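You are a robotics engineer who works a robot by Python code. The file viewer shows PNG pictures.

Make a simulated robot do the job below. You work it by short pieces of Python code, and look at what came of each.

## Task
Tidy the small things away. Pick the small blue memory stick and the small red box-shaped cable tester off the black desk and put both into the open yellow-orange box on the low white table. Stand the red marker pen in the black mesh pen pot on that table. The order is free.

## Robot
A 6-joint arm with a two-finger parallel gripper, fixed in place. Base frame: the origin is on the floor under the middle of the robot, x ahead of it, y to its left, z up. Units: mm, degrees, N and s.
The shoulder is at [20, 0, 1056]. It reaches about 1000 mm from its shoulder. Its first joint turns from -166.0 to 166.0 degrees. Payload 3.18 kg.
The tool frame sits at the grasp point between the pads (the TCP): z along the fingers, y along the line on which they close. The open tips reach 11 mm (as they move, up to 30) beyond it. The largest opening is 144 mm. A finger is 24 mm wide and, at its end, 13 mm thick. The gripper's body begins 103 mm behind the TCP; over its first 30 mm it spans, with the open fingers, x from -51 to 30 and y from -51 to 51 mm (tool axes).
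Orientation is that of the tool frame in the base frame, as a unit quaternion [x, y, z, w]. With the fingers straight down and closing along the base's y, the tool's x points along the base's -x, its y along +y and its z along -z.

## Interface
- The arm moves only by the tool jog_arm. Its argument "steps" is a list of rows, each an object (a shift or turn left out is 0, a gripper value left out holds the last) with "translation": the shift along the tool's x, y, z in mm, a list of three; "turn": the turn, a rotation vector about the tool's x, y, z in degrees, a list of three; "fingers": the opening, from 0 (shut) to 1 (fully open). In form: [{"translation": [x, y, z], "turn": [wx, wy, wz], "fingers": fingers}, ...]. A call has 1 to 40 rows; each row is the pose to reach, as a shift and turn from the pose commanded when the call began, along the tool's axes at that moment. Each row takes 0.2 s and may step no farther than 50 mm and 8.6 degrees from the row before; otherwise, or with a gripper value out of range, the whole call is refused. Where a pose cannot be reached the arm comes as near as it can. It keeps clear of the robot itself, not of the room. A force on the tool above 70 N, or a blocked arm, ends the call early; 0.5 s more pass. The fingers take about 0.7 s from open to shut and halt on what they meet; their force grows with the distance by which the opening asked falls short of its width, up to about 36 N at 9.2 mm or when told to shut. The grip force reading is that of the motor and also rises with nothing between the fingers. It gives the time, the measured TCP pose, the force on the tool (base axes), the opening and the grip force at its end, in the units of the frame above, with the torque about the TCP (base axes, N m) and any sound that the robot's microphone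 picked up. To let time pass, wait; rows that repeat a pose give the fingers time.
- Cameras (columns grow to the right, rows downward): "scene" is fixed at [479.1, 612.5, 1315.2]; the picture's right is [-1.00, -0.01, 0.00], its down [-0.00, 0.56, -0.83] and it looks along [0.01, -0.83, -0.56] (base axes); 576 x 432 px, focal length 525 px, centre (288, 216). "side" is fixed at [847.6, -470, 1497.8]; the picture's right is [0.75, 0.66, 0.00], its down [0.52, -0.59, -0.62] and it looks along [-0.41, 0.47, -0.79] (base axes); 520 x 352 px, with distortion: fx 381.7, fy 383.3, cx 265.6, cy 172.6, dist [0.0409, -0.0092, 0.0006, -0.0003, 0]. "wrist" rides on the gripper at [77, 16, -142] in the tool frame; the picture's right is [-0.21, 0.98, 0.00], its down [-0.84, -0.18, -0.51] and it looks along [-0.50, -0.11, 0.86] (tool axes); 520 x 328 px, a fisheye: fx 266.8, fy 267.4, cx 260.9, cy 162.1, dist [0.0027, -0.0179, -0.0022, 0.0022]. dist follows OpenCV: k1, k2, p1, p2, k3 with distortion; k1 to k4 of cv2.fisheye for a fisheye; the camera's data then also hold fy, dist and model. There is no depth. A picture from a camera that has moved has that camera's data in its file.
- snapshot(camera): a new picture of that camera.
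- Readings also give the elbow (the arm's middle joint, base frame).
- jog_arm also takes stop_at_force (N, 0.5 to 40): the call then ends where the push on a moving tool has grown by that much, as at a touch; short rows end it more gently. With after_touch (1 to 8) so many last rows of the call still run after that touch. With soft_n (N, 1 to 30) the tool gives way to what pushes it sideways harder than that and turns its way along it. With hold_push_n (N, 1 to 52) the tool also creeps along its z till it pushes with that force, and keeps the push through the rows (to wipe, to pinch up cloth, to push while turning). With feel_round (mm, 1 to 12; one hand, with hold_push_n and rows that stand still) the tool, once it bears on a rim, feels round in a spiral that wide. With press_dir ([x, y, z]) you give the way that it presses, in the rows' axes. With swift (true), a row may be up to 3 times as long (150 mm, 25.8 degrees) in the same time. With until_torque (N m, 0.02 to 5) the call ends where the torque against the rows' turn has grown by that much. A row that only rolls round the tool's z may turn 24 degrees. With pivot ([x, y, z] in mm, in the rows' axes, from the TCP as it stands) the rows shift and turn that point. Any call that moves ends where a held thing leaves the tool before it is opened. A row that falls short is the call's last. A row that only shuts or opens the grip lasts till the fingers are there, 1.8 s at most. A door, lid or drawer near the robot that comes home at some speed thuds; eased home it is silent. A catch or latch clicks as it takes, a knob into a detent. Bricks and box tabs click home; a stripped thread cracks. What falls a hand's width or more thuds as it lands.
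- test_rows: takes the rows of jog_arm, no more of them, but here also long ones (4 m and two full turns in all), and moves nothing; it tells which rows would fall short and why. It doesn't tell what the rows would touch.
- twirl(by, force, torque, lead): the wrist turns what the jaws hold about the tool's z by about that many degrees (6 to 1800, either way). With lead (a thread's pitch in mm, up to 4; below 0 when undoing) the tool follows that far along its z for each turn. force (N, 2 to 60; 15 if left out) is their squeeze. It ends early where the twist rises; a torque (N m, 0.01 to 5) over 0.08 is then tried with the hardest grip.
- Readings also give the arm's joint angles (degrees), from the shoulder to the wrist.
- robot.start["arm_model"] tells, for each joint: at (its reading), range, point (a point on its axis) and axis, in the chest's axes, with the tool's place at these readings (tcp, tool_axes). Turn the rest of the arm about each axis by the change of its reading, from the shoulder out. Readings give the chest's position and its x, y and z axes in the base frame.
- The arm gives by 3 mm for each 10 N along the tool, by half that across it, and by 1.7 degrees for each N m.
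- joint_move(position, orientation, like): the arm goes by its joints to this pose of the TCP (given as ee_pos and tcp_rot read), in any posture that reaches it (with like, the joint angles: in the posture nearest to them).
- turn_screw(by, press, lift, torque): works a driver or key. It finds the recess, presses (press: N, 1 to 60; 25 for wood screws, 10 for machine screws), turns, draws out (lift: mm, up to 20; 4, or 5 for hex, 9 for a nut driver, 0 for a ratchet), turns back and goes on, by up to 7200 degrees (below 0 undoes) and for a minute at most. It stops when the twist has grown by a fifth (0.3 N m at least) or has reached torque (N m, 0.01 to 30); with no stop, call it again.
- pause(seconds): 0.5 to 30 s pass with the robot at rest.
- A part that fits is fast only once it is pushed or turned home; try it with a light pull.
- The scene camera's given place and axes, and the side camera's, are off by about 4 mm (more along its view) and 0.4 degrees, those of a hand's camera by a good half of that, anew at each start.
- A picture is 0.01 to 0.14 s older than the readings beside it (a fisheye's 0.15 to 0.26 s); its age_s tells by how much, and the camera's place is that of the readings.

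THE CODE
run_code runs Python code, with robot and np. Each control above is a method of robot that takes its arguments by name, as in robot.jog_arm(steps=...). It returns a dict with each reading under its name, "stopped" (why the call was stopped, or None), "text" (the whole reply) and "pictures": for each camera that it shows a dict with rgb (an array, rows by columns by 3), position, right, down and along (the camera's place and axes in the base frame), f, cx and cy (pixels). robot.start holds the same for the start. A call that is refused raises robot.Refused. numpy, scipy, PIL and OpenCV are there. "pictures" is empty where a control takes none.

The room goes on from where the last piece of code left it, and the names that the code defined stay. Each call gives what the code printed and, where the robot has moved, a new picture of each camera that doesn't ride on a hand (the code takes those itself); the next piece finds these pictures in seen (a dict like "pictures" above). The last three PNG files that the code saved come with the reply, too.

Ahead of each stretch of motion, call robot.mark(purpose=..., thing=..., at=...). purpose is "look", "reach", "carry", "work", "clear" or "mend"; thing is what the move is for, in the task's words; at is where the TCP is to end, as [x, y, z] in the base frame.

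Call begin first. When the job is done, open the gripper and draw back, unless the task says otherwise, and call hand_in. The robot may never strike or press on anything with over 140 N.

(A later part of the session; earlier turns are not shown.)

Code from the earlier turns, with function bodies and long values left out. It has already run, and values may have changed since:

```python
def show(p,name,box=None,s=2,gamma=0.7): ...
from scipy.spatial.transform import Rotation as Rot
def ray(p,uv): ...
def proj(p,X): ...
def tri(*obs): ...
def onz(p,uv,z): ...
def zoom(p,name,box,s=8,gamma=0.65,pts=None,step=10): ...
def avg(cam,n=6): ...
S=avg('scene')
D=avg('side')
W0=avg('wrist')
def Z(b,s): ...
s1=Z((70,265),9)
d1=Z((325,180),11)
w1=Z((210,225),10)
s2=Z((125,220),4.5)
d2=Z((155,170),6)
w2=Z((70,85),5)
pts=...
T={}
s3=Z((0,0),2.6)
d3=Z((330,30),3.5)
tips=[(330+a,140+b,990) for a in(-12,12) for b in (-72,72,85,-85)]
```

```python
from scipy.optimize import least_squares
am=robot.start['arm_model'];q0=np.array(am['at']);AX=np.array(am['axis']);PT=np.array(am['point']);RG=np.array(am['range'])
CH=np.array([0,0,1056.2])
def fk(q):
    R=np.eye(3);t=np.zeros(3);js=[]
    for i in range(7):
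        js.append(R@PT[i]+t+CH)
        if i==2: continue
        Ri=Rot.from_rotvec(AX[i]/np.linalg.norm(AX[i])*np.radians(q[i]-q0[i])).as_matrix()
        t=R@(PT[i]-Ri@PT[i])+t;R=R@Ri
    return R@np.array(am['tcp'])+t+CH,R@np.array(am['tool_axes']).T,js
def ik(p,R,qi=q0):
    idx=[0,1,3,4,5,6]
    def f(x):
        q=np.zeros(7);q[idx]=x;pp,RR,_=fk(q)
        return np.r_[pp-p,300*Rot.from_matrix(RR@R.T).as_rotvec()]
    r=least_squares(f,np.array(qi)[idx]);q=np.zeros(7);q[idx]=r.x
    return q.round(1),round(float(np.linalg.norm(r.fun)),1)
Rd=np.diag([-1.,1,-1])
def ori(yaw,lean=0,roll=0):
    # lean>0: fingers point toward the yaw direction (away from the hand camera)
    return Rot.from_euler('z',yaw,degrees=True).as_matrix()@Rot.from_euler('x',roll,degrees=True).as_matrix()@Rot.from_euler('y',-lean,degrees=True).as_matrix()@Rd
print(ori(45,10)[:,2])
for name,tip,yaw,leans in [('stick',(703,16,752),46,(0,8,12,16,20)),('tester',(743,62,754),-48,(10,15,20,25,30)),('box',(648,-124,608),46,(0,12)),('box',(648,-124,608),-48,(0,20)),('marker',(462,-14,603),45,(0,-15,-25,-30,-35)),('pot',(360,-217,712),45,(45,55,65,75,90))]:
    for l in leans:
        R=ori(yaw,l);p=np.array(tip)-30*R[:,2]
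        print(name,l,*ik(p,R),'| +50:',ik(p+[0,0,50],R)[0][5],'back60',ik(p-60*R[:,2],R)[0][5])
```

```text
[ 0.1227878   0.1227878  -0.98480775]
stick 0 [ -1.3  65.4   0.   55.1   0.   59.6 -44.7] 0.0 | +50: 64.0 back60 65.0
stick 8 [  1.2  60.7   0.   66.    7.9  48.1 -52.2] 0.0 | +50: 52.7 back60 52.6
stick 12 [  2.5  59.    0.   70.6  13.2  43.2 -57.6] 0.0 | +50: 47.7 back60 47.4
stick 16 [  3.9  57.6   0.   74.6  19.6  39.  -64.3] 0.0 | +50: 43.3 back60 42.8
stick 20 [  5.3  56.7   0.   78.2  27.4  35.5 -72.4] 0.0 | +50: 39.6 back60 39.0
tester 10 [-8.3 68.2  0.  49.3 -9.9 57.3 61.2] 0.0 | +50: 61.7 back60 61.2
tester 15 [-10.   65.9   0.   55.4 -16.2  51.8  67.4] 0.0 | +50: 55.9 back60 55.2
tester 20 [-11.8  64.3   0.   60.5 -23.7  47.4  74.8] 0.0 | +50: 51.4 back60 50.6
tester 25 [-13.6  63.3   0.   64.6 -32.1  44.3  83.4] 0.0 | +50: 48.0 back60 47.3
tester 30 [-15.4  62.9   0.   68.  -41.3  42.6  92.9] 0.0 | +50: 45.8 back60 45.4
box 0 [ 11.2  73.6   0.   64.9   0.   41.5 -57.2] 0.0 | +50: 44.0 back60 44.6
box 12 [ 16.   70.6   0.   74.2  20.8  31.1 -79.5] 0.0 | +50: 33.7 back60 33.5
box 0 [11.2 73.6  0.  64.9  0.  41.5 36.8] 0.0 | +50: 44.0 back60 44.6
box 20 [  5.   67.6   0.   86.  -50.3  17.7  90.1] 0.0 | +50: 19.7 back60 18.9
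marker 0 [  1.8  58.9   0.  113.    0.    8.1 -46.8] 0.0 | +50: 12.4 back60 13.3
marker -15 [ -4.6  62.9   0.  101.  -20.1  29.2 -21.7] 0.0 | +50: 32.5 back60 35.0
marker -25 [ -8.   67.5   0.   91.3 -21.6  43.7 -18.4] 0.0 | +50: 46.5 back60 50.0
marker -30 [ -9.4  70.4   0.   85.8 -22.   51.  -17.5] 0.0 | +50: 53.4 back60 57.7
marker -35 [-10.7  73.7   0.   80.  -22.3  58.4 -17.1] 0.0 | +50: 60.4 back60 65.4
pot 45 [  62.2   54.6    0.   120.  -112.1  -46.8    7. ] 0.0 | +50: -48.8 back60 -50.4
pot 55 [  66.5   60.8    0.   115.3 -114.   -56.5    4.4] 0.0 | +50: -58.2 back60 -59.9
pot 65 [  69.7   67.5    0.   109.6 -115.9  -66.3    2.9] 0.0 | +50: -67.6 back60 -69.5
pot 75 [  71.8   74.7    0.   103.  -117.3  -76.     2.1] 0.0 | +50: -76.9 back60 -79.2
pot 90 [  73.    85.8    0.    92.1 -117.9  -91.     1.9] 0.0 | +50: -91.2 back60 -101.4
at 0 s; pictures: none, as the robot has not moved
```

```python
def corr(p,x):
    # x: 3 shift, 3 rotvec(deg), in the camera's own axes
    q=dict(p);M=np.stack([p['right'],p['down'],p['along']],1)
    q['position']=np.array(p['position'])+M@x[:3]
    M=M@Rot.from_rotvec(np.radians(x[3:])).as_matrix()
    q['right'],q['down'],q['along']=M.T;return q
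def cname(p): return {'fisheye':2,'radial':1}.get(p.get('model'),0)
s5=Z((390,140),7);d5=Z((225,0),12);w5=Z((100,90),3)
# pad tip corners: (sign base x, sign base y)
fing={(1,-1):[(S,s5(88,361)),(W0,w5(193,278))],(-1,-1):[(S,s5(222,360)),(W0,w5(156,195))],
      (1,1):[(D,d5(820,302)),(W0,w5(817,162))],(-1,1):[(D,d5(721,266)),(W0,w5(817,67))]}
E0=np.array([330.4,140,1000.7])
names=[k for k in pts if k not in('mend','mcap','mjoin')]
def res(x,ret=False):
    c=x[:18].reshape(3,6);hw,tz,hg=x[18:21];X=x[21:].reshape(-1,3);r=[]
    r+=list(c[0]/[3,3,5,.3,.3,.3]);r+=list(c[1]/[3,3,5,.3,.3,.3]);r+=list(c[2]/[2,2,3,.2,.2,.2])
    r+=[(hw-11.5)/1,(tz-11)/1,(hg-72)/.7]
    for k,Xk in zip(names,X):
        for p,uv in pts[k]: r+=list((proj(corr(p,c[cname(p)]),Xk)[0]-uv)/.6)
    for (a,b),o in fing.items():
        for p,uv in o: r+=list((proj(corr(p,c[cname(p)]),E0+[a*hw,b*hg,-tz])[0]-uv)/.8)
    G=dict(zip(names,X))
    for grp in (['boxNL','boxNR','boxFL','boxFR'],['tA','tB','tC','tD','ttext'],['boxNLb','boxNRb','tabcorner']):
        z=np.array([G[k][2] for k in grp]);r+=list((z-z.mean())/.7)
    for a,b in (('boxNL','boxNLb'),('boxNR','boxNRb'),('pottop','potbot')): r+=list((G[a]-G[b])[:2]/.5)
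    return (c,G,x[18:21]) if ret else np.array(r)
x0=np.r_[np.zeros(18),11.5,11,72,np.concatenate([T[k] for k in names])]
r=least_squares(res,x0,loss='soft_l1');CC,G,fg=res(r.x,True)
print(CC.round(2),fg,np.sqrt(np.mean(r.fun**2)))
cc=lambda p:corr(p,CC[cname(p)])
for k in pts: print(k,G[k].round(1) if k in G else '',*tri(*[(cc(p),uv) for p,uv in pts[k]]))
```

```text
[[ 1.68 -4.96 -4.35  0.06  0.14  0.02]
 [ 0.9   0.89  3.74 -0.06  0.11 -0.04]
 [ 2.07 -2.58  4.99  0.01 -0.1  -0.06]] [11.40654041 10.6969644  72.73504737] 0.47346251098777975
tA [735.5  31.5 772.3] [735.5  31.4 772.1] [0.2, 0.2]
tB [711.8  59.2 772. ] [711.9  58.7 771.3] [0.4, 1.3, 1.6]
tC [748.4  91.3 772.4] [748.3  91.3 772.2] [0.4, 0.2, 0.5]
tD [772.6  63.3 772.5] [772.8  63.3 773.4] [0.9, 1.1, 1.5]
ttext [743.1  60.2 772.6] [742.7  60.3 773.2] [0.6, 0.4, 0.7]
stext [704.4  16.  762.1] [704.4  15.9 762.2] [0.4, 0.3, 0.5]
plug [685.4  -5.  758.4] [685.3  -5.1 758.4] [0.3, 0.3]
deskcorner [660.2  25.3 750.8] [660.3  25.4 750.6] [0.6, 0.3, 0.7]
boxNL [523.7 -97.5 679.5] [524.2 -97.4 680. ] [0.6, 1.1, 0.9]
boxNR [619.5  -1.  679.2] [ 6.194e+02 -6.000e-01  6.794e+02] [1.0, 0.6, 1.1]
boxFL [ 675.4 -249.2  679.2] [ 675.6 -248.8  678.6] [0.9, 1.0, 1.6]
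boxFR [ 772.3 -153.   679.3] [ 772.4 -153.1  679.4] [0.7, 0.3, 0.5]
boxNLb [523.6 -97.5 602.4] [523.2 -97.4 602.3] [0.4, 0.4]
boxNRb [619.6  -1.1 602.6] [620.3  -2.3 601.7] [0.2, 0.2]
tabcorner [514.1 133.6 602.5] [514.2 133.7 601.8] [0.6, 0.5, 0.7]
pottop [ 359.3 -216.2  694.7] [ 359.4 -216.1  694.8] [0.7, 0.1, 0.7]
potbot [ 359.3 -216.2  606.7] [ 359.  -216.4  606.6] [0.3, 0.7, 0.5]
mend  [388.7 -86.9 611.3] [0.6, 0.3, 0.6]
mjoin  [449.3 -26.4 612.2] [0.9, 0.5, 0.8]
mcap  [482.7   6.4 612.2] [0.5, 1.4, 1.2]
at 0 s; pictures: none, as the robot has not moved
```

```python
from scipy.interpolate import CubicSpline, PchipInterpolator
from scipy.spatial.transform import Slerp
Sc,Dc=cc(S),cc(D)
print([onz(Sc,s1(*a),760.5) for a in [(728,235),(792,285),(590,392),(535,350)]])
print([onz(Dc,d1(*a),760.5) for a in [(280,424),(270,355),(461,339),(476,407)]])
CP=np.array([330.3,140.,1000.8]);CR=Rd.copy();CF=1.0;CQ=q0.copy()
def path(wps,v=40,w=7,blend=35,ease=True):
    """wps: list of (pos,R,fingers); rounded corners, eased timing. Returns list of poses, one per row."""
    P=[CP]+[np.array(a[0],float) for a in wps];Rs=[CR]+[a[1] for a in wps];F=[CF]+[a[2] for a in wps]
    Q=[Rot.from_matrix(r).as_quat() for r in Rs]
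    for i in range(1,len(Q)):
        if Q[i]@Q[i-1]<0:Q[i]=-Q[i]
    dur=[max(np.linalg.norm(P[i+1]-P[i])/v,np.degrees(Rot.from_matrix(Rs[i].T@Rs[i+1]).magnitude())/w,1e-3) for i in range(len(wps))]
    t=np.r_[0,np.cumsum(dur)];Y=np.c_[np.array(P),np.array(Q),F]
    lin=lambda s:np.array([np.interp(s,t,Y[:,j]) for j in range(8)])
    def at(s):
        for i in range(1,len(t)-1):
            b=min(blend/v,dur[i-1]*.5,dur[i]*.5)
            if abs(s-t[i])<b:
                k=(s-t[i]+b)/(2*b);return (1-k)**2*lin(t[i]-b)+2*k*(1-k)*Y[i]+k*k*lin(t[i]+b)
        return lin(s)
    n=int(np.ceil(t[-1]+2));sp=np.array([min(1,(i+.5)/2,(n-i-.5)/2) for i in range(n)])
    ss=np.cumsum(sp)/sp.sum()*t[-1]
    return [(y[:3],Rot.from_quat(y[3:7]).as_matrix(),float(y[7])) for y in map(at,ss)]
def rows(ps):
    return [dict(translation=(CR.T@(p-CP)).round(2).tolist(),turn=np.degrees(Rot.from_matrix(CR.T@R).as_rotvec()).round(3).tolist(),fingers=round(min(1,max(0,f)),4)) for p,R,f in ps]
def check(ps):
    q=CQ
    for p,R,f in ps:
        q,e=ik(p,R,q);print(p.round(0),q,e,round(f,2))
    print(robot.test_rows(steps=rows(ps))['text'])
def go(ps,**kw):
    global CP,CR,CF,CQ,last
    last=robot.jog_arm(steps=rows(ps),**kw);print(last['text'])
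    CP,CR,CF=ps[-1];CP=np.array(CP,float);CQ=np.array(last['joint angles'])
    Rm=Rot.from_quat(last['tcp_rot']).as_matrix()
    print('err',(np.array(last['ee_pos'])-CP).round(1),np.degrees(Rot.from_matrix(Rm@CR.T).as_rotvec()).round(2))
    if last['stopped']: CP=np.array(last['ee_pos'],float);CR=Rm;print('STOPPED')
    return last
Rs_=ori(47,10);a=Rs_[:,2]
tipS=np.array([703.5,15,754.5])
pre=tipS-(30+45)*a
ps=path([(pre-60*a+[-25,5,0],ori(44,12),.32),(pre,Rs_,.32)],blend=50)
check(ps)
```

```text
[array([697.5,  -4.6, 760.5]), array([683.6,   8. , 760.5]), array([712. ,  34.4, 760.5]), array([723.8,  24.4, 760.5])]
[array([695.8,  -4.5, 760.5]), array([685.2,   8.1, 760.5]), array([712.6,  37.2, 760.5]), array([723.5,  25.1, 760.5])]
[338. 137. 998.] [-23.2   3.2   0.  126.   -0.   50.5  22.2] 0.0 0.98
[363. 127. 990.] [-2.020e+01  5.900e+00  0.000e+00  1.243e+02  1.000e-01  4.860e+01
  1.590e+01] 0.0 0.93
[396. 113. 979.] [-16.5   9.6   0.  121.7   0.6  46.3   7.6] 0.0 0.87
[428. 100. 967.] [-13.1  13.4   0.  118.6   1.4  44.5  -0.6] 0.0 0.8
[461.  86. 956.] [-10.1  17.4   0.  115.1   2.5  43.1  -8.8] 0.0 0.73
[493.  73. 945.] [ -7.3  21.4   0.  111.    3.8  42.2 -17. ] 0.0 0.67
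[526.  59. 934.] [ -4.8  25.6   0.  106.4   5.4  41.9 -25. ] 0.0 0.6
[559.  46. 923.] [ -2.5  29.9   0.  101.2   7.1  42.3 -32.7] 0.0 0.53
[591.  32. 912.] [ -0.5  34.4   0.   95.3   8.7  43.2 -40.2] 0.0 0.47
[624.  19. 901.] [  1.4  39.    0.   88.7  10.3  44.9 -47.2] 0.0 0.4
[654.   7. 886.] [  2.8  44.    0.   81.7  11.4  46.9 -52.9] 0.0 0.34
[677.   4. 861.] [  3.   49.4   0.   75.5  11.1  48.2 -55.2] 0.0 0.32
[690.   5. 836.] [  2.6  53.7   0.   71.   10.3  49.  -55.6] 0.0 0.32
[695.   5. 828.] [  2.5  55.2   0.   69.4  10.   49.4 -55.7] 0.0 0.32
every row is in reach
at 0 s; pictures: scene, side
```

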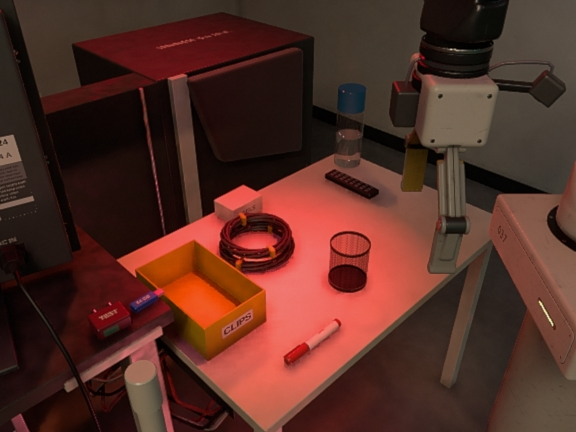

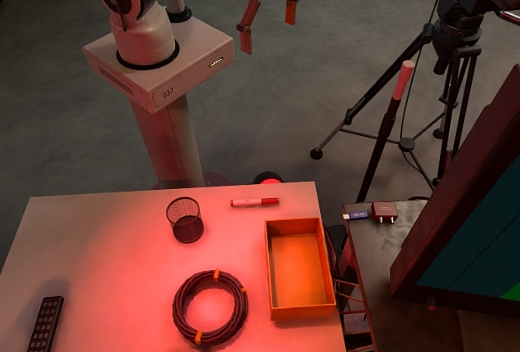

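```python
np.set_printoptions(suppress=True)
Rs_=ori(46,10);a=Rs_[:,2]
pre=tipS-(30+40)*a
ps=path([(pre-60*a+[-25,5,0],ori(44,12),.32),(pre,Rs_,.32)],blend=50)
robot.mark(purpose='reach',thing='blue memory stick',at=(tipS-30*a).round().tolist())
go(ps)
W1=avg('wrist');S1=avg('scene');D1=avg('side')
stick=[(696.6,-4.5,760.5),(684.4,8,760.5),(712.3,35.8,760.5),(723.7,24.8,760.5)]
def tippts(g,tz,p=None,R=None):
    p=np.array(last['ee_pos']) if p is None else p;R=Rot.from_quat(last['tcp_rot']).as_matrix() if R is None else R
    return [p+R@[a*11.4,b*g/2,tz] for a in(-1,1) for b in(-1,1)]
X=stick+tippts(last['finger_gap'],30)
zoom(W1,'a.png',(130,20,400,240),s=4,pts=proj(cc(W1),X),step=20);zoom(S1,'b.png',(70,190,210,350),s=6,pts=proj(Sc,X));zoom(D1,'c.png',(310,130,440,250),s=8,pts=proj(Dc,X))
```

```text
time_s: 3.4
ee_pos: [694.4, 3.8, 822.4]
tcp_rot: [-0.391, 0.916, 0.033, 0.082]
contact_force: [-0.3, 0.3, 0.0]
ft_torque: [0.01, 0.0, 0.04]
finger_gap: 46.4
finger_force: 0.0
joint angles: [2.6, 55.4, 0.0, 69.9, 10.2, 48.3, -55.1]
elbow: [366.4, -15.1, 1248.0]
joints allow a turn about the tool's z of: [220.0, -110.0]
chest position: [-0.0, 0.8, 1056.2]
chest axes: [[1.0, 0.0, 0.0], [0.0, 1.0, 0.0], [0.0, 0.0, 1.0]]
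err [-0.7 -2.5 -1. ] [-0.04 -0.25  0.21]
at 3 s; pictures: scene, side, a.png, b.png, c.png
```

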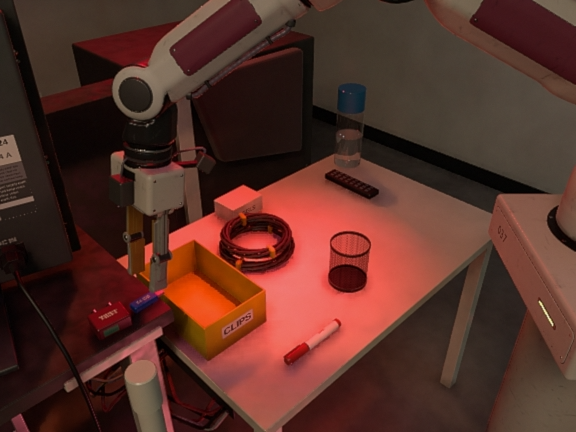

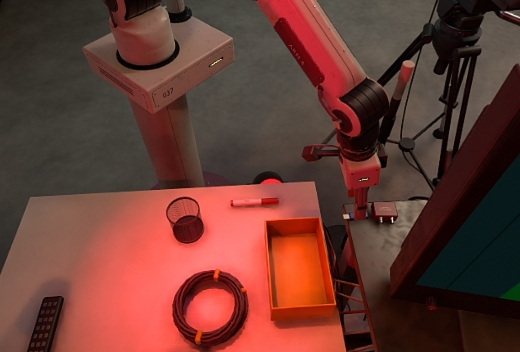

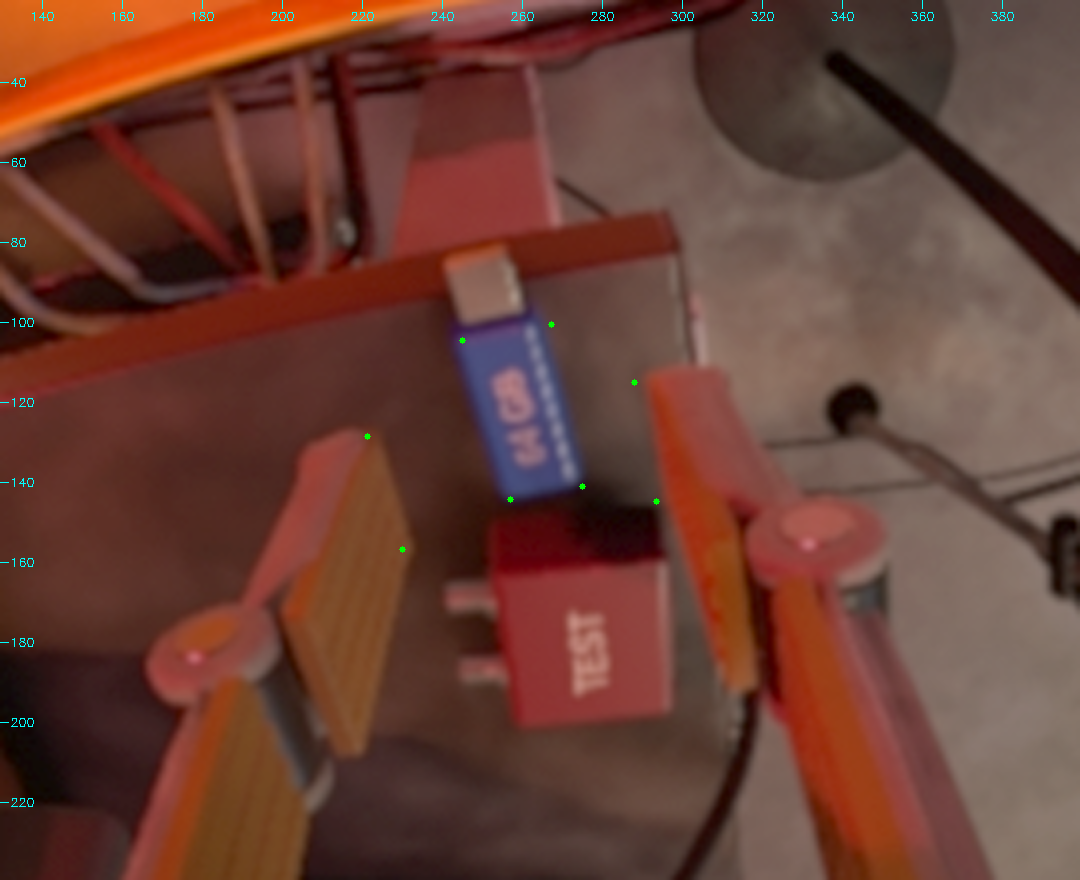

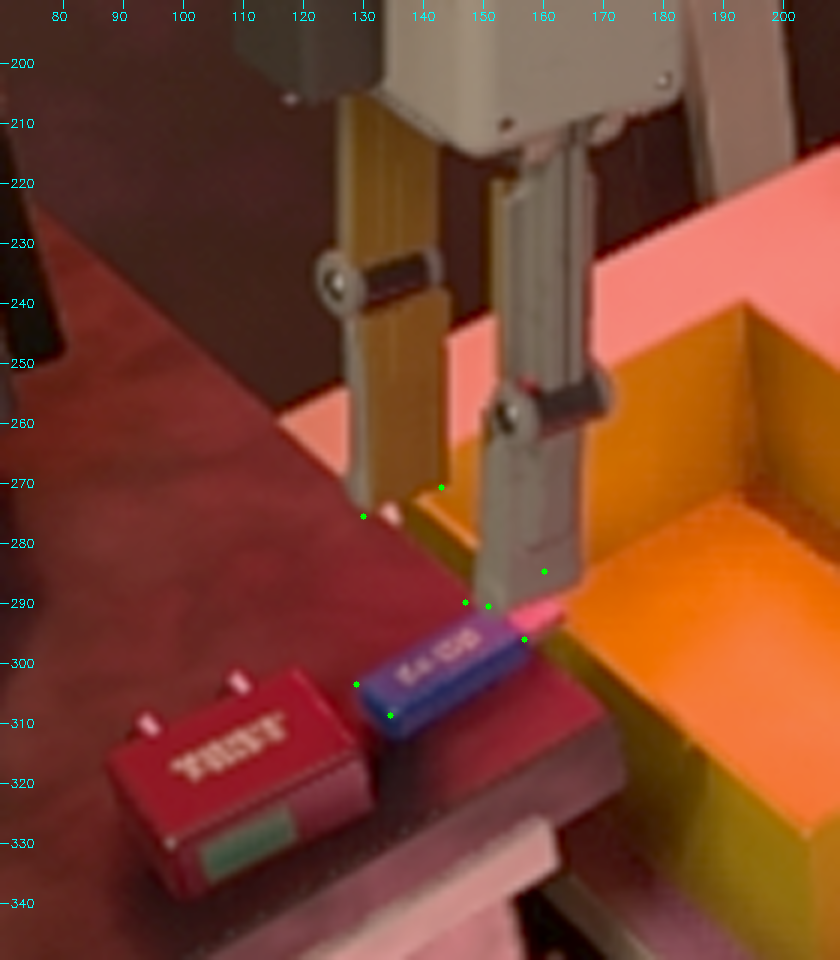

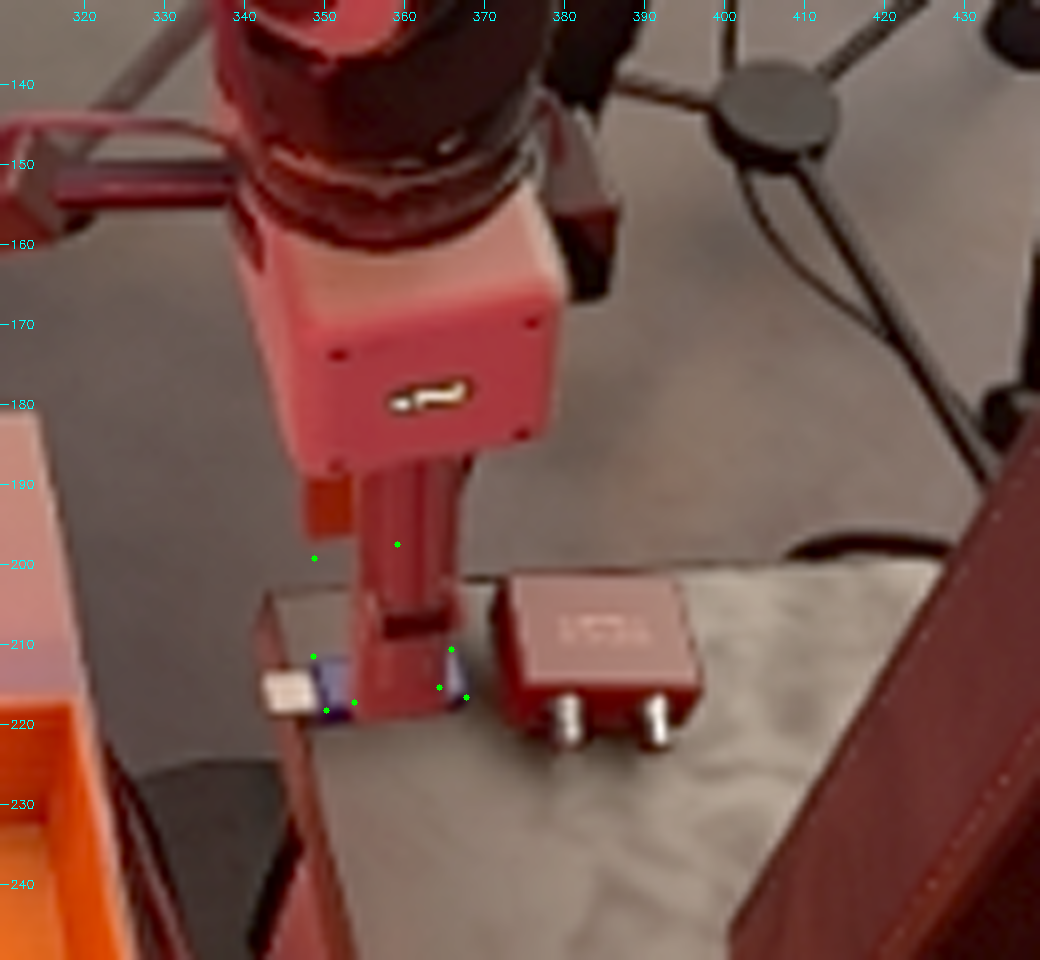

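```python
print(fk(np.array(last['joint angles']))[0],CP)
w6=Z((130,20),4);s6=Z((70,190),6);d6=Z((310,130),8)
for k,uv in dict(tA=(497,573),tB=(666,558),tC=(671,712),tD=(518,727),ttext=(591,652),stext=(519,418),plug=(484,287),deskcorner=(679,249)).items():
    pts[k]=pts[k]+[(W1,w6(*uv))]
E1=np.array(last['ee_pos']);R1=Rot.from_quat(last['tcp_rot']).as_matrix()
fing1={(1,-1):[(W1,w6(370,432)),(S,s6(449,484))],(-1,-1):[(W1,w6(412,546)),(S,s6(365,513))],(1,1):[(W1,w6(648,378)),(D,d6(306,537))]}
def res(x,ret=False):
    c=x[:18].reshape(3,6);hw,tz,hg,tz1,hg1=x[18:23];X=x[23:].reshape(-1,3);r=[]
    r+=list(c[0]/[3,3,5,.3,.3,.3]);r+=list(c[1]/[3,3,5,.3,.3,.3]);r+=list(c[2]/[2,2,3,.2,.2,.2])
    r+=[(hw-11.5)/1,(tz-11)/1,(hg-72)/1,(tz1-29.5)/1.5,(hg1-23.5)/1]
    for k,Xk in zip(names,X):
        for p,uv in pts[k]: r+=list((proj(corr(p,c[cname(p)]),Xk)[0]-uv)/.7)
    for (a,b),o in fing.items():
        for p,uv in o: r+=list((proj(corr(p,c[cname(p)]),E0+[a*hw,b*hg,-tz])[0]-uv)/.8)
    for (a,b),o in fing1.items():
        for p,uv in o: r+=list((proj(corr(p,c[cname(p)]),E1+R1@[a*hw,b*hg1,tz1])[0]-uv)/.8)
    G=dict(zip(names,X))
    for grp in (['boxNL','boxNR','boxFL','boxFR'],['tA','tB','tC','tD','ttext'],['boxNLb','boxNRb','tabcorner']):
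        z=np.array([G[k][2] for k in grp]);r+=list((z-z.mean())/.7)
    for a,b in (('boxNL','boxNLb'),('boxNR','boxNRb'),('pottop','potbot')): r+=list((G[a]-G[b])[:2]/.5)
    return (c,G,x[18:23]) if ret else np.array(r)
x0=np.r_[CC.ravel(),11.5,11,72,29,23.5,np.concatenate([G[k] for k in names])]
r=least_squares(res,x0,loss='soft_l1');CC,G,fg=res(r.x,True)
print(CC.round(2),fg,np.sqrt(np.mean(r.fun**2)))
for k in pts: print(k,G[k].round(1) if k in G else '',*tri(*[(cc(p),uv) for p,uv in pts[k]]))
print([onz(cc(W1),w6(*a),G['stext'][2]-.5) for a in [(452,334),(538,318),(580,487),(508,502)]])
print('tester bottom', [onz(cc(W1),w6(490,520),z) for z in (748,750,752,754)])
```

```text
[694.79682267   4.56182091 823.06060834] [695.05616879   6.25615682 823.43654271]
[[ 1.29 -4.81 -6.97  0.05  0.13 -0.03]
 [ 0.66  3.14 -1.71 -0.1   0.08  0.05]
 [ 1.49 -1.86  4.97  0.14 -0.13 -0.06]] [11.51496967 10.43925653 72.50962317 30.41303908 23.58080253] 0.5719980719291984
tA [737.5  29.4 769.1] [737.7  29.6 768.9] [0.3, 0.4, 0.6]
tB [713.9  57.6 769.1] [714.   57.5 768.7] [0.3, 1.2, 1.7, 0.3]
tC [751.1  89.9 769.4] [751.   90.  769.4] [0.3, 0.3, 0.6, 0.5]
tD [775.8  61.1 769.4] [775.6  61.4 770.1] [0.9, 0.8, 1.8, 1.0]
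ttext [745.   59.8 769.8] [744.8  59.3 770.5] [0.6, 0.2, 0.8, 0.6]
stext [706.5  14.6 759.5] [706.5  14.4 759.5] [0.4, 0.3, 0.6, 0.3]
plug [687.2  -6.4 755.7] [687.2  -6.6 755.6] [0.2, 0.3, 0.2]
deskcorner [661.7  23.5 747.7] [662.   23.7 747.7] [0.6, 0.3, 0.8, 0.5]
boxNL [524.5 -99.8 676.2] [525.  -99.7 676.9] [0.6, 1.0, 0.8]
boxNR [620.9  -2.7 676. ] [620.8  -2.3 676.1] [1.1, 0.7, 1.2]
boxFL [ 677.2 -252.5  675.9] [ 677.3 -252.1  675.3] [1.0, 1.2, 1.8]
boxFR [ 774.8 -155.8  676. ] [ 774.9 -155.8  675.9] [0.5, 0.2, 0.4]
boxNLb [524.4 -99.8 598.7] [523.9 -99.6 598.9] [0.4, 0.4]
boxNRb [621.   -2.8 598.9] [621.6  -4.  598. ] [0.2, 0.2]
tabcorner [514.7 132.8 598.8] [515.  132.8 598. ] [0.7, 0.6, 0.6]
pottop [ 359.1 -219.2  692.1] [ 359.2 -219.1  692.2] [0.6, 0.3, 0.7]
potbot [ 359.  -219.2  603.4] [ 358.7 -219.5  603.3] [0.4, 1.0, 0.7]
mend  [388.6 -89.2 608. ] [0.6, 0.3, 0.5]
mjoin  [449.6 -28.3 608.7] [1.1, 0.5, 1.0]
mcap  [483.3   4.7 608.6] [0.6, 1.4, 1.0]
[array([697.8,  -7. , 759. ]), array([685.8,   5.1, 759. ]), array([714.2,  35.7, 759. ]), array([725.9,  24.9, 759. ])]
tester bottom [array([739.3,  28.9, 748. ]), array([738. ,  28.1, 750. ]), array([736.7,  27.2, 752. ]), array([735.4,  26.4, 754. ])]
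at 3 s; pictures: none, as the robot has not moved
```

```python
Sc,Dc=cc(S),cc(D)
CP=CP+np.array([-.5,-2.1,-.7])  # bookkeeping: where the hand really stands
tipS=np.array([705.6,14.2,753.0]);g=tipS-30*a
robot.mark(purpose='reach',thing='blue memory stick',at=g.round().tolist())
ps=path([(g,Rs_,.32)],v=20)
ps+=[(g,Rs_,12.5/144)]
go(ps)
W2=avg('wrist',3);S2=avg('scene',3)
zoom(W2,'a.png',(130,20,400,240),s=4,step=20);zoom(S2,'b.png',(70,190,210,350),s=6)
```

```text
time_s: 5.5
ee_pos: [703.1, 12.8, 783.3]
tcp_rot: [-0.391, 0.916, 0.033, 0.082]
contact_force: [-0.4, -0.1, 0.1]
ft_torque: [0.02, 0.03, 0.01]
finger_gap: 18.5
finger_force: 18.6
joint angles: [1.9, 60.0, 0.0, 67.6, 10.4, 45.9, -54.8]
elbow: [380.6, -13.3, 1219.0]
joints allow a turn about the tool's z of: [220.0, -110.0]
chest position: [-0.0, 0.8, 1056.2]
chest axes: [[1.0, 0.0, 0.0], [0.0, 1.0, 0.0], [0.0, 0.0, 1.0]]
err [1.1 2.3 0.8] [-0.04 -0.25  0.21]
at 6 s; pictures: scene, side, a.png, b.png
```

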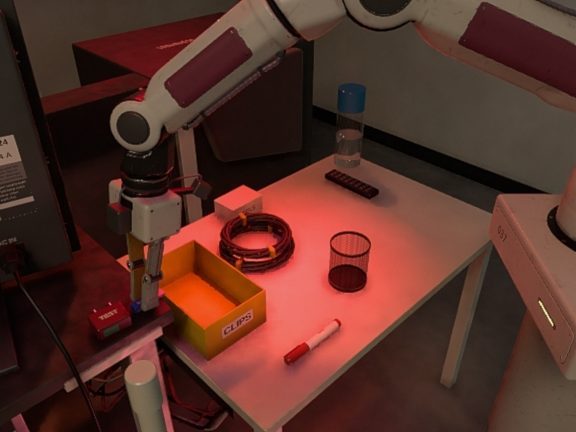

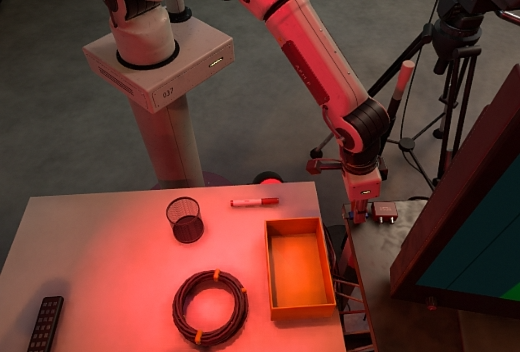

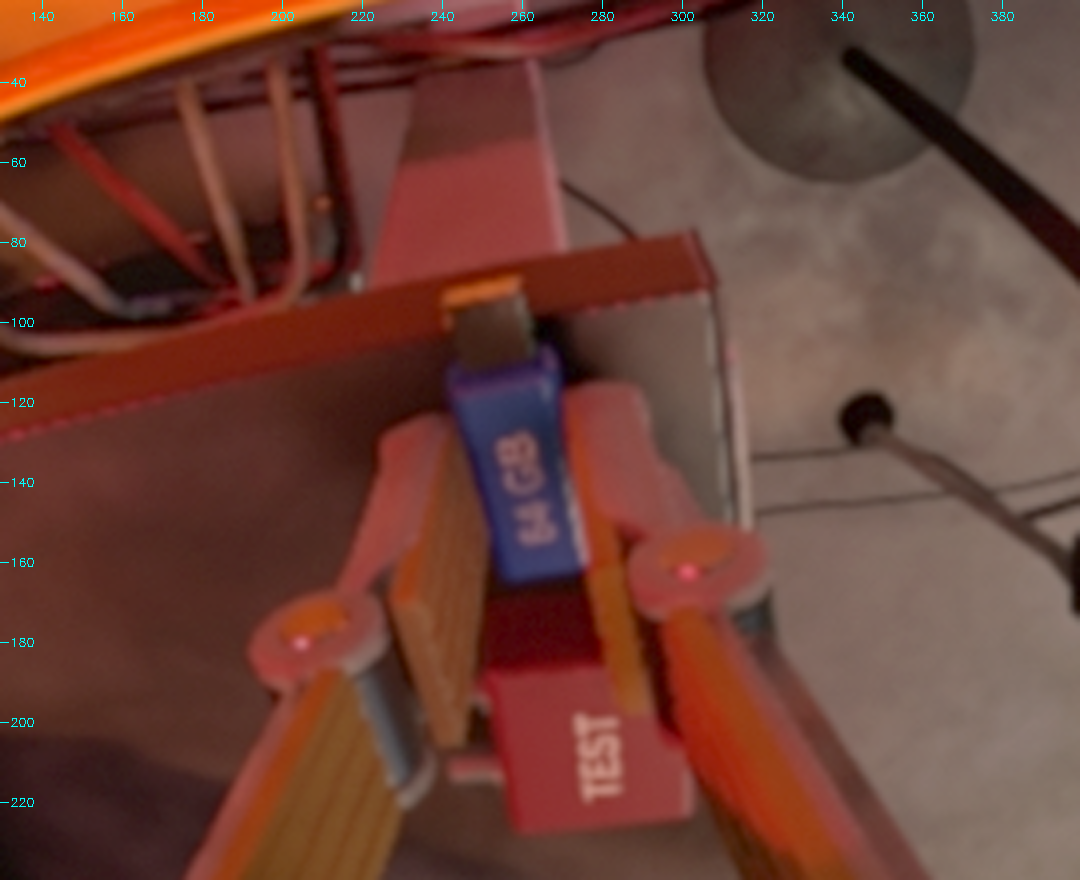

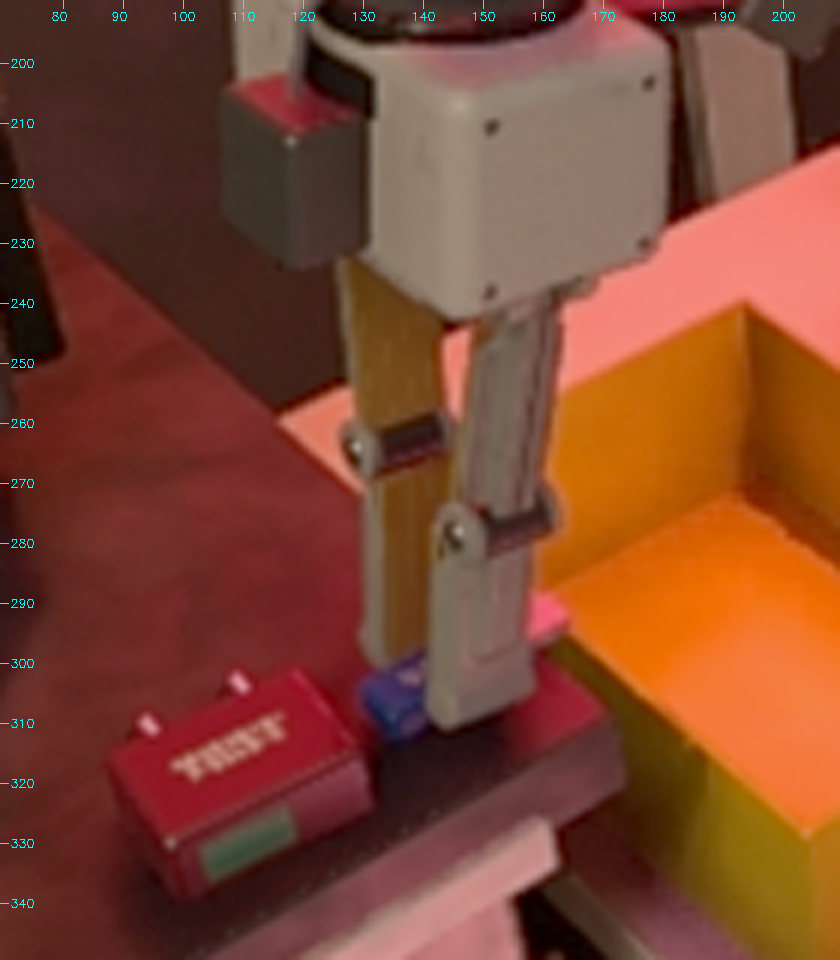

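```python
CP=CP+np.array([.7,2.0,.7])
for z in (600,602,604,606): print(z,onz(Dc,d2(968,378),z),onz(Sc,s2(318,214),z))
BC=np.mean([G[k] for k in('boxNL','boxNR','boxFL','boxFR')],0);e=np.array([.707,-.707,0])
t=BC-42*e;t[2]=608.5
pl=t-30*a
ps=path([(CP-45*a,Rs_,CF),(np.r_[pl[:2],790],Rs_,CF),(pl,Rs_,CF)],v=34,blend=45)
ps=ps[:-1]+[(pl+[0,0,3],Rs_,CF),ps[-1]]
for p in ps: print(p[0].round())
print(robot.test_rows(steps=rows(ps))['text'])
robot.mark(purpose='carry',thing='blue memory stick',at=pl.round().tolist())
go(ps)
W3=avg('wrist',3);D3=avg('side',3)
zoom(W3,'a.png',(60,0,460,280),s=2.7,step=20,gamma=1);zoom(D3,'b.png',(240,170,370,330),s=6)
```

```text
600 [621.6  -3.9 600. ] [ 681.9 -255.1  600. ]
602 [622.1  -5.  602. ] [ 681.4 -252.7  602. ]
604 [622.6  -6.  604. ] [ 680.8 -250.3  604. ]
606 [623.1  -7.  606. ] [ 680.2 -247.9  606. ]
[702.  11. 792.]
[698.   7. 815.]
[684. -11. 822.]
[665. -37. 813.]
[645. -63. 804.]
[628. -85. 791.]
[619. -98. 770.]
[ 616. -102.  739.]
[ 616. -102.  706.]
[ 616. -102.  672.]
[ 616. -102.  646.]
[ 616. -102.  641.]
[ 616. -102.  638.]
every row is in reach
time_s: 8.5
ee_pos: [616.4, -100.5, 638.3]
tcp_rot: [-0.39, 0.917, 0.034, 0.08]
contact_force: [0.1, 0.2, -0.3]
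ft_torque: [0.0, 0.0, -0.02]
finger_gap: 18.5
finger_force: 18.7
joint angles: [13.5, 67.4, 0.0, 82.4, 19.7, 26.5, -76.9]
elbow: [388.7, -86.1, 1169.4]
joints allow a turn about the tool's z of: [250.0, -90.0]
chest position: [-0.0, 0.8, 1056.2]
chest axes: [[1.0, 0.0, 0.0], [0.0, 1.0, 0.0], [0.0, 0.0, 1.0]]
err [0.3 1.3 0.3] [-0.02  0.02  0.08]
at 8 s; pictures: scene, side, a.png, b.png
```

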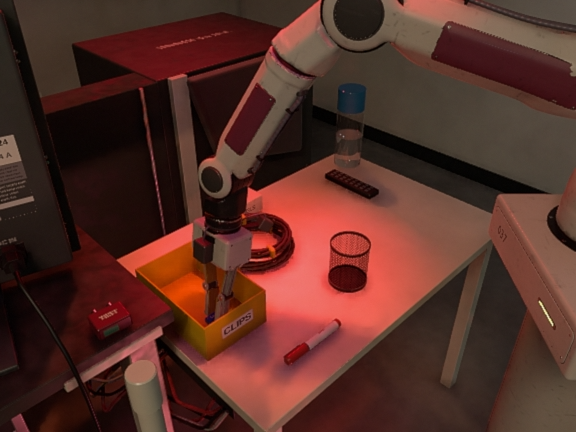

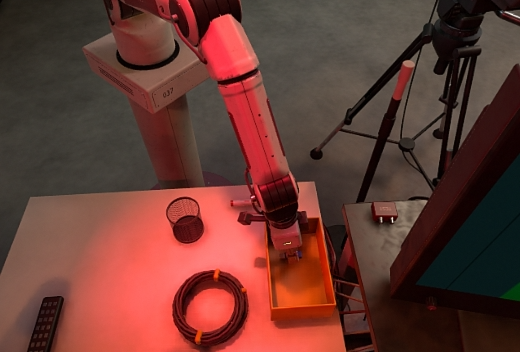

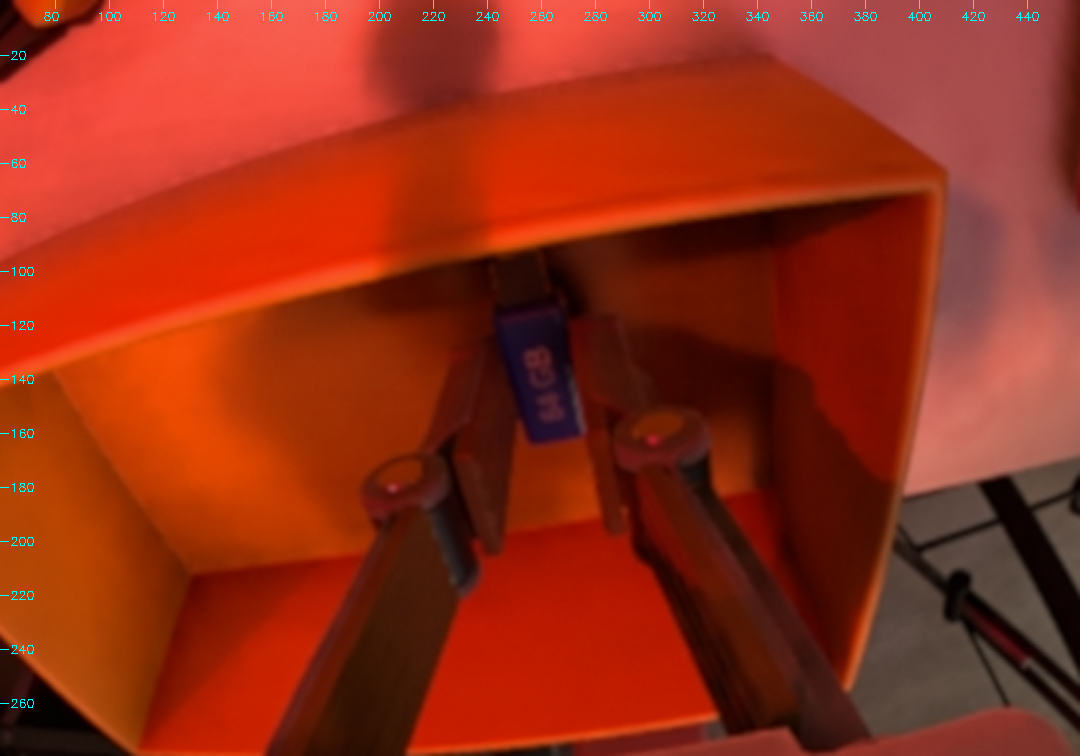

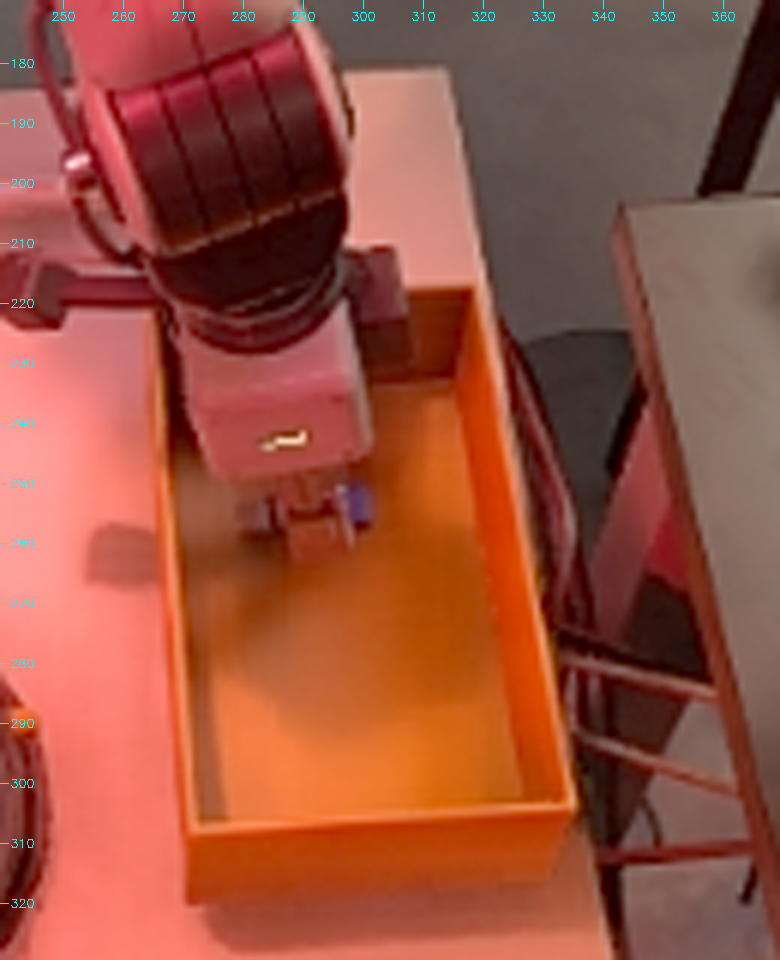

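```python
cs=np.array([s3(*a_) for a_ in [(45,715),(57,748),(120,838),(175,925),(215,1005),(262,1120)]])
cs=np.concatenate([np.linspace(cs[i],cs[i+1],20) for i in range(len(cs)-1)])
for p,uv in [(W1,w6(748,700)),(W1,w6(738,760)),(W1,w6(712,830)),(W1,w6(683,878)),(W0,w1(886,520)),(W0,w1(912,330)),(W0,w1(912,100))]:
    rr=[tri((Sc,c),(cc(p),uv)) for c in cs];print(min(rr,key=lambda x:x[1][0]))
Rt=ori(-49.7,17);at_=Rt[:,2];et=np.array([np.cos(np.radians(-49.7)),np.sin(np.radians(-49.7)),0])
tipT=np.array([744.6,59.6,754.5])+2.5*et;gT=tipT-30*at_
preT=gT-38*at_
ps=path([(CP+[0,0,105],CR,.25),(np.array([668,-15,835]),ori(-10,16),.53),(gT-70*at_+[-6,-8,0],ori(-47,18),.53),(preT,Rt,.53)],v=38,blend=45)
check(ps);print(ik(gT,Rt),ik(gT+[0,0,40],Rt))
```

```text
(array([768.8, 143.5, 725.6]), [0.4, 0.4])
(array([774.3, 139.3, 747.5]), [0.5, 0.5])
(array([783. , 131.3, 771. ]), [0.1, 0.1])
(array([791.1, 125. , 784.6]), [0.1, 0.1])
(array([784.6, 130. , 773.3]), [0.1, 0.1])
(array([769.6, 142.5, 728.3]), [0.6, 0.6])
(array([760.2, 150.4, 661.4]), [0.2, 0.2])
[ 616. -102.  648.] [ 13.5  66.2   0.   83.1  19.4  26.8 -76.5] 0.0 0.1
[ 616. -102.  676.] [ 13.5  62.8   0.   84.8  18.3  28.4 -75.3] 0.0 0.15
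[ 616. -101.  713.] [ 13.4  58.5   0.   86.5  16.9  30.9 -73.4] 0.0 0.2
[619. -97. 741.] [ 12.9  55.4   0.   87.7  16.1  32.1 -69.4] 0.0 0.25
[624. -89. 757.] [ 11.8  53.3   0.   88.8  15.4  31.5 -62.2] 0.0 0.29
[630. -78. 769.] [ 10.3  51.9   0.   89.7  14.4  30.  -53.1] 0.0 0.33
[637. -67. 780.] [  8.8  50.5   0.   90.4  12.5  28.8 -43. ] 0.0 0.36
[643. -56. 791.] [  7.1  49.3   0.   90.8   9.8  27.9 -31.9] 0.0 0.4
[650. -45. 803.] [  5.3  48.2   0.   90.8   6.3  27.5 -20.2] 0.0 0.43
[656. -35. 814.] [ 3.6 47.3  0.  90.5  2.2 27.6 -7.9] 0.0 0.47
[663. -24. 825.] [ 1.7 46.6  0.  89.7 -2.1 28.3  4.4] 0.0 0.5
[671. -11. 834.] [-0.4 46.6  0.  88.  -6.6 29.9 16.9] 0.0 0.52
[680.   4. 838.] [ -2.7  47.5   0.   85.2 -11.   32.4  29.4] 0.0 0.53
[690.  21. 841.] [ -5.1  49.    0.   81.5 -14.6  35.8  41.1] 0.0 0.53
[700.  37. 844.] [ -7.4  50.9   0.   76.9 -17.2  40.1  51.5] 0.0 0.53
[710.  53. 847.] [ -9.5  53.3   0.   71.5 -18.8  45.1  60.7] 0.0 0.53
[720.  69. 848.] [-11.2  56.3   0.   65.  -19.5  50.5  68.5] 0.0 0.53
[730.  73. 828.] [-11.4  60.3   0.   59.8 -18.9  52.7  70.9] 0.0 0.53
[733.  73. 820.] [-11.3  61.9   0.   57.9 -18.6  53.2  71.3] 0.0 0.53
every row is in reach
(array([-10.5,  66. ,   0. ,  55.7, -19. ,  51.3,  71.2]), 0.0) (array([-10.5,  62.6,   0. ,  55.6, -18.2,  54.5,  69.8]), 0.0)
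at 8 s; pictures: scene, side
```

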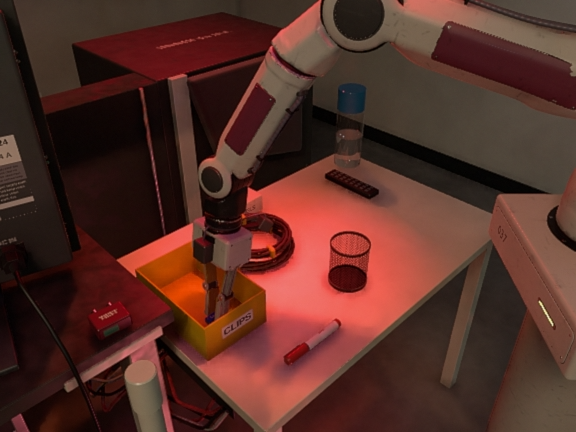

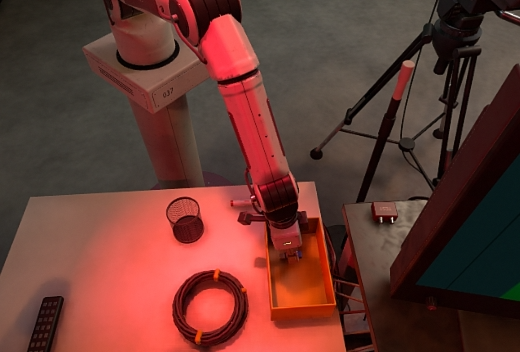

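```python
robot.mark(purpose='clear',thing='blue memory stick',at=CP.round().tolist())
go([(CP,CR,.25)])
robot.mark(purpose='reach',thing='red cable tester',at=gT.round().tolist())
ps=path([(CP+[0,0,110],CR,.25),(np.array([668,-15,835]),ori(-8,16),.486),(gT-66*at_+[-8,-10,0],ori(-46,18),.486),(preT,Rt,.486)],v=38,w=7.6,blend=45)
go(ps)
W4=avg('wrist');S4=avg('scene');D4=avg('side')
X=[G[k] for k in('tA','tB','tC','tD')]+tippts(last['finger_gap'],29)
zoom(W4,'a.png',(110,20,420,250),s=3.5,pts=proj(cc(W4),X),step=20);zoom(S4,'b.png',(0,130,210,380),s=4,pts=proj(Sc,X),step=20);zoom(D4,'c.png',(260,100,460,310),s=4.5,pts=proj(Dc,X),step=20)
```

```text
time_s: 9.2
ee_pos: [616.4, -100.6, 638.3]
tcp_rot: [-0.388, 0.917, 0.034, 0.08]
contact_force: [-0.2, 0.3, 0.7]
mean force: [0.07, 0.05, -0.49]
ft_torque: [0.0, 0.03, -0.02]
finger_gap: 36.4
finger_force: 0.0
joint angles: [13.5, 67.4, 0.0, 82.4, 19.7, 26.5, -76.9]
elbow: [388.7, -86.1, 1169.4]
joints allow a turn about the tool's z of: [250.0, -90.0]
chest position: [-0.0, 0.8, 1056.2]
chest axes: [[1.0, 0.0, 0.0], [0.0, 1.0, 0.0], [0.0, 0.0, 1.0]]
err [0.3 1.2 0.3] [-0.    0.03 -0.13]
time_s: 13.4
ee_pos: [731.2, 70.3, 818.7]
tcp_rot: [0.417, 0.897, -0.061, 0.134]
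contact_force: [0.1, 0.3, -0.2]
ft_torque: [-0.03, -0.01, 0.02]
finger_gap: 68.1
finger_force: 0.1
joint angles: [-11.2, 61.7, 0.0, 58.4, -18.6, 52.8, 71.4]
elbow: [379.6, 71.3, 1209.6]
joints allow a turn about the tool's z of: [100.0, -240.0]
chest position: [-0.0, 0.8, 1056.2]
chest axes: [[1.0, 0.0, 0.0], [0.0, 1.0, 0.0], [0.0, 0.0, 1.0]]
err [-2.2 -2.6 -0.8] [ 0.14 -0.06 -0.15]
at 13 s; pictures: scene, side, a.png, b.png, c.png
```

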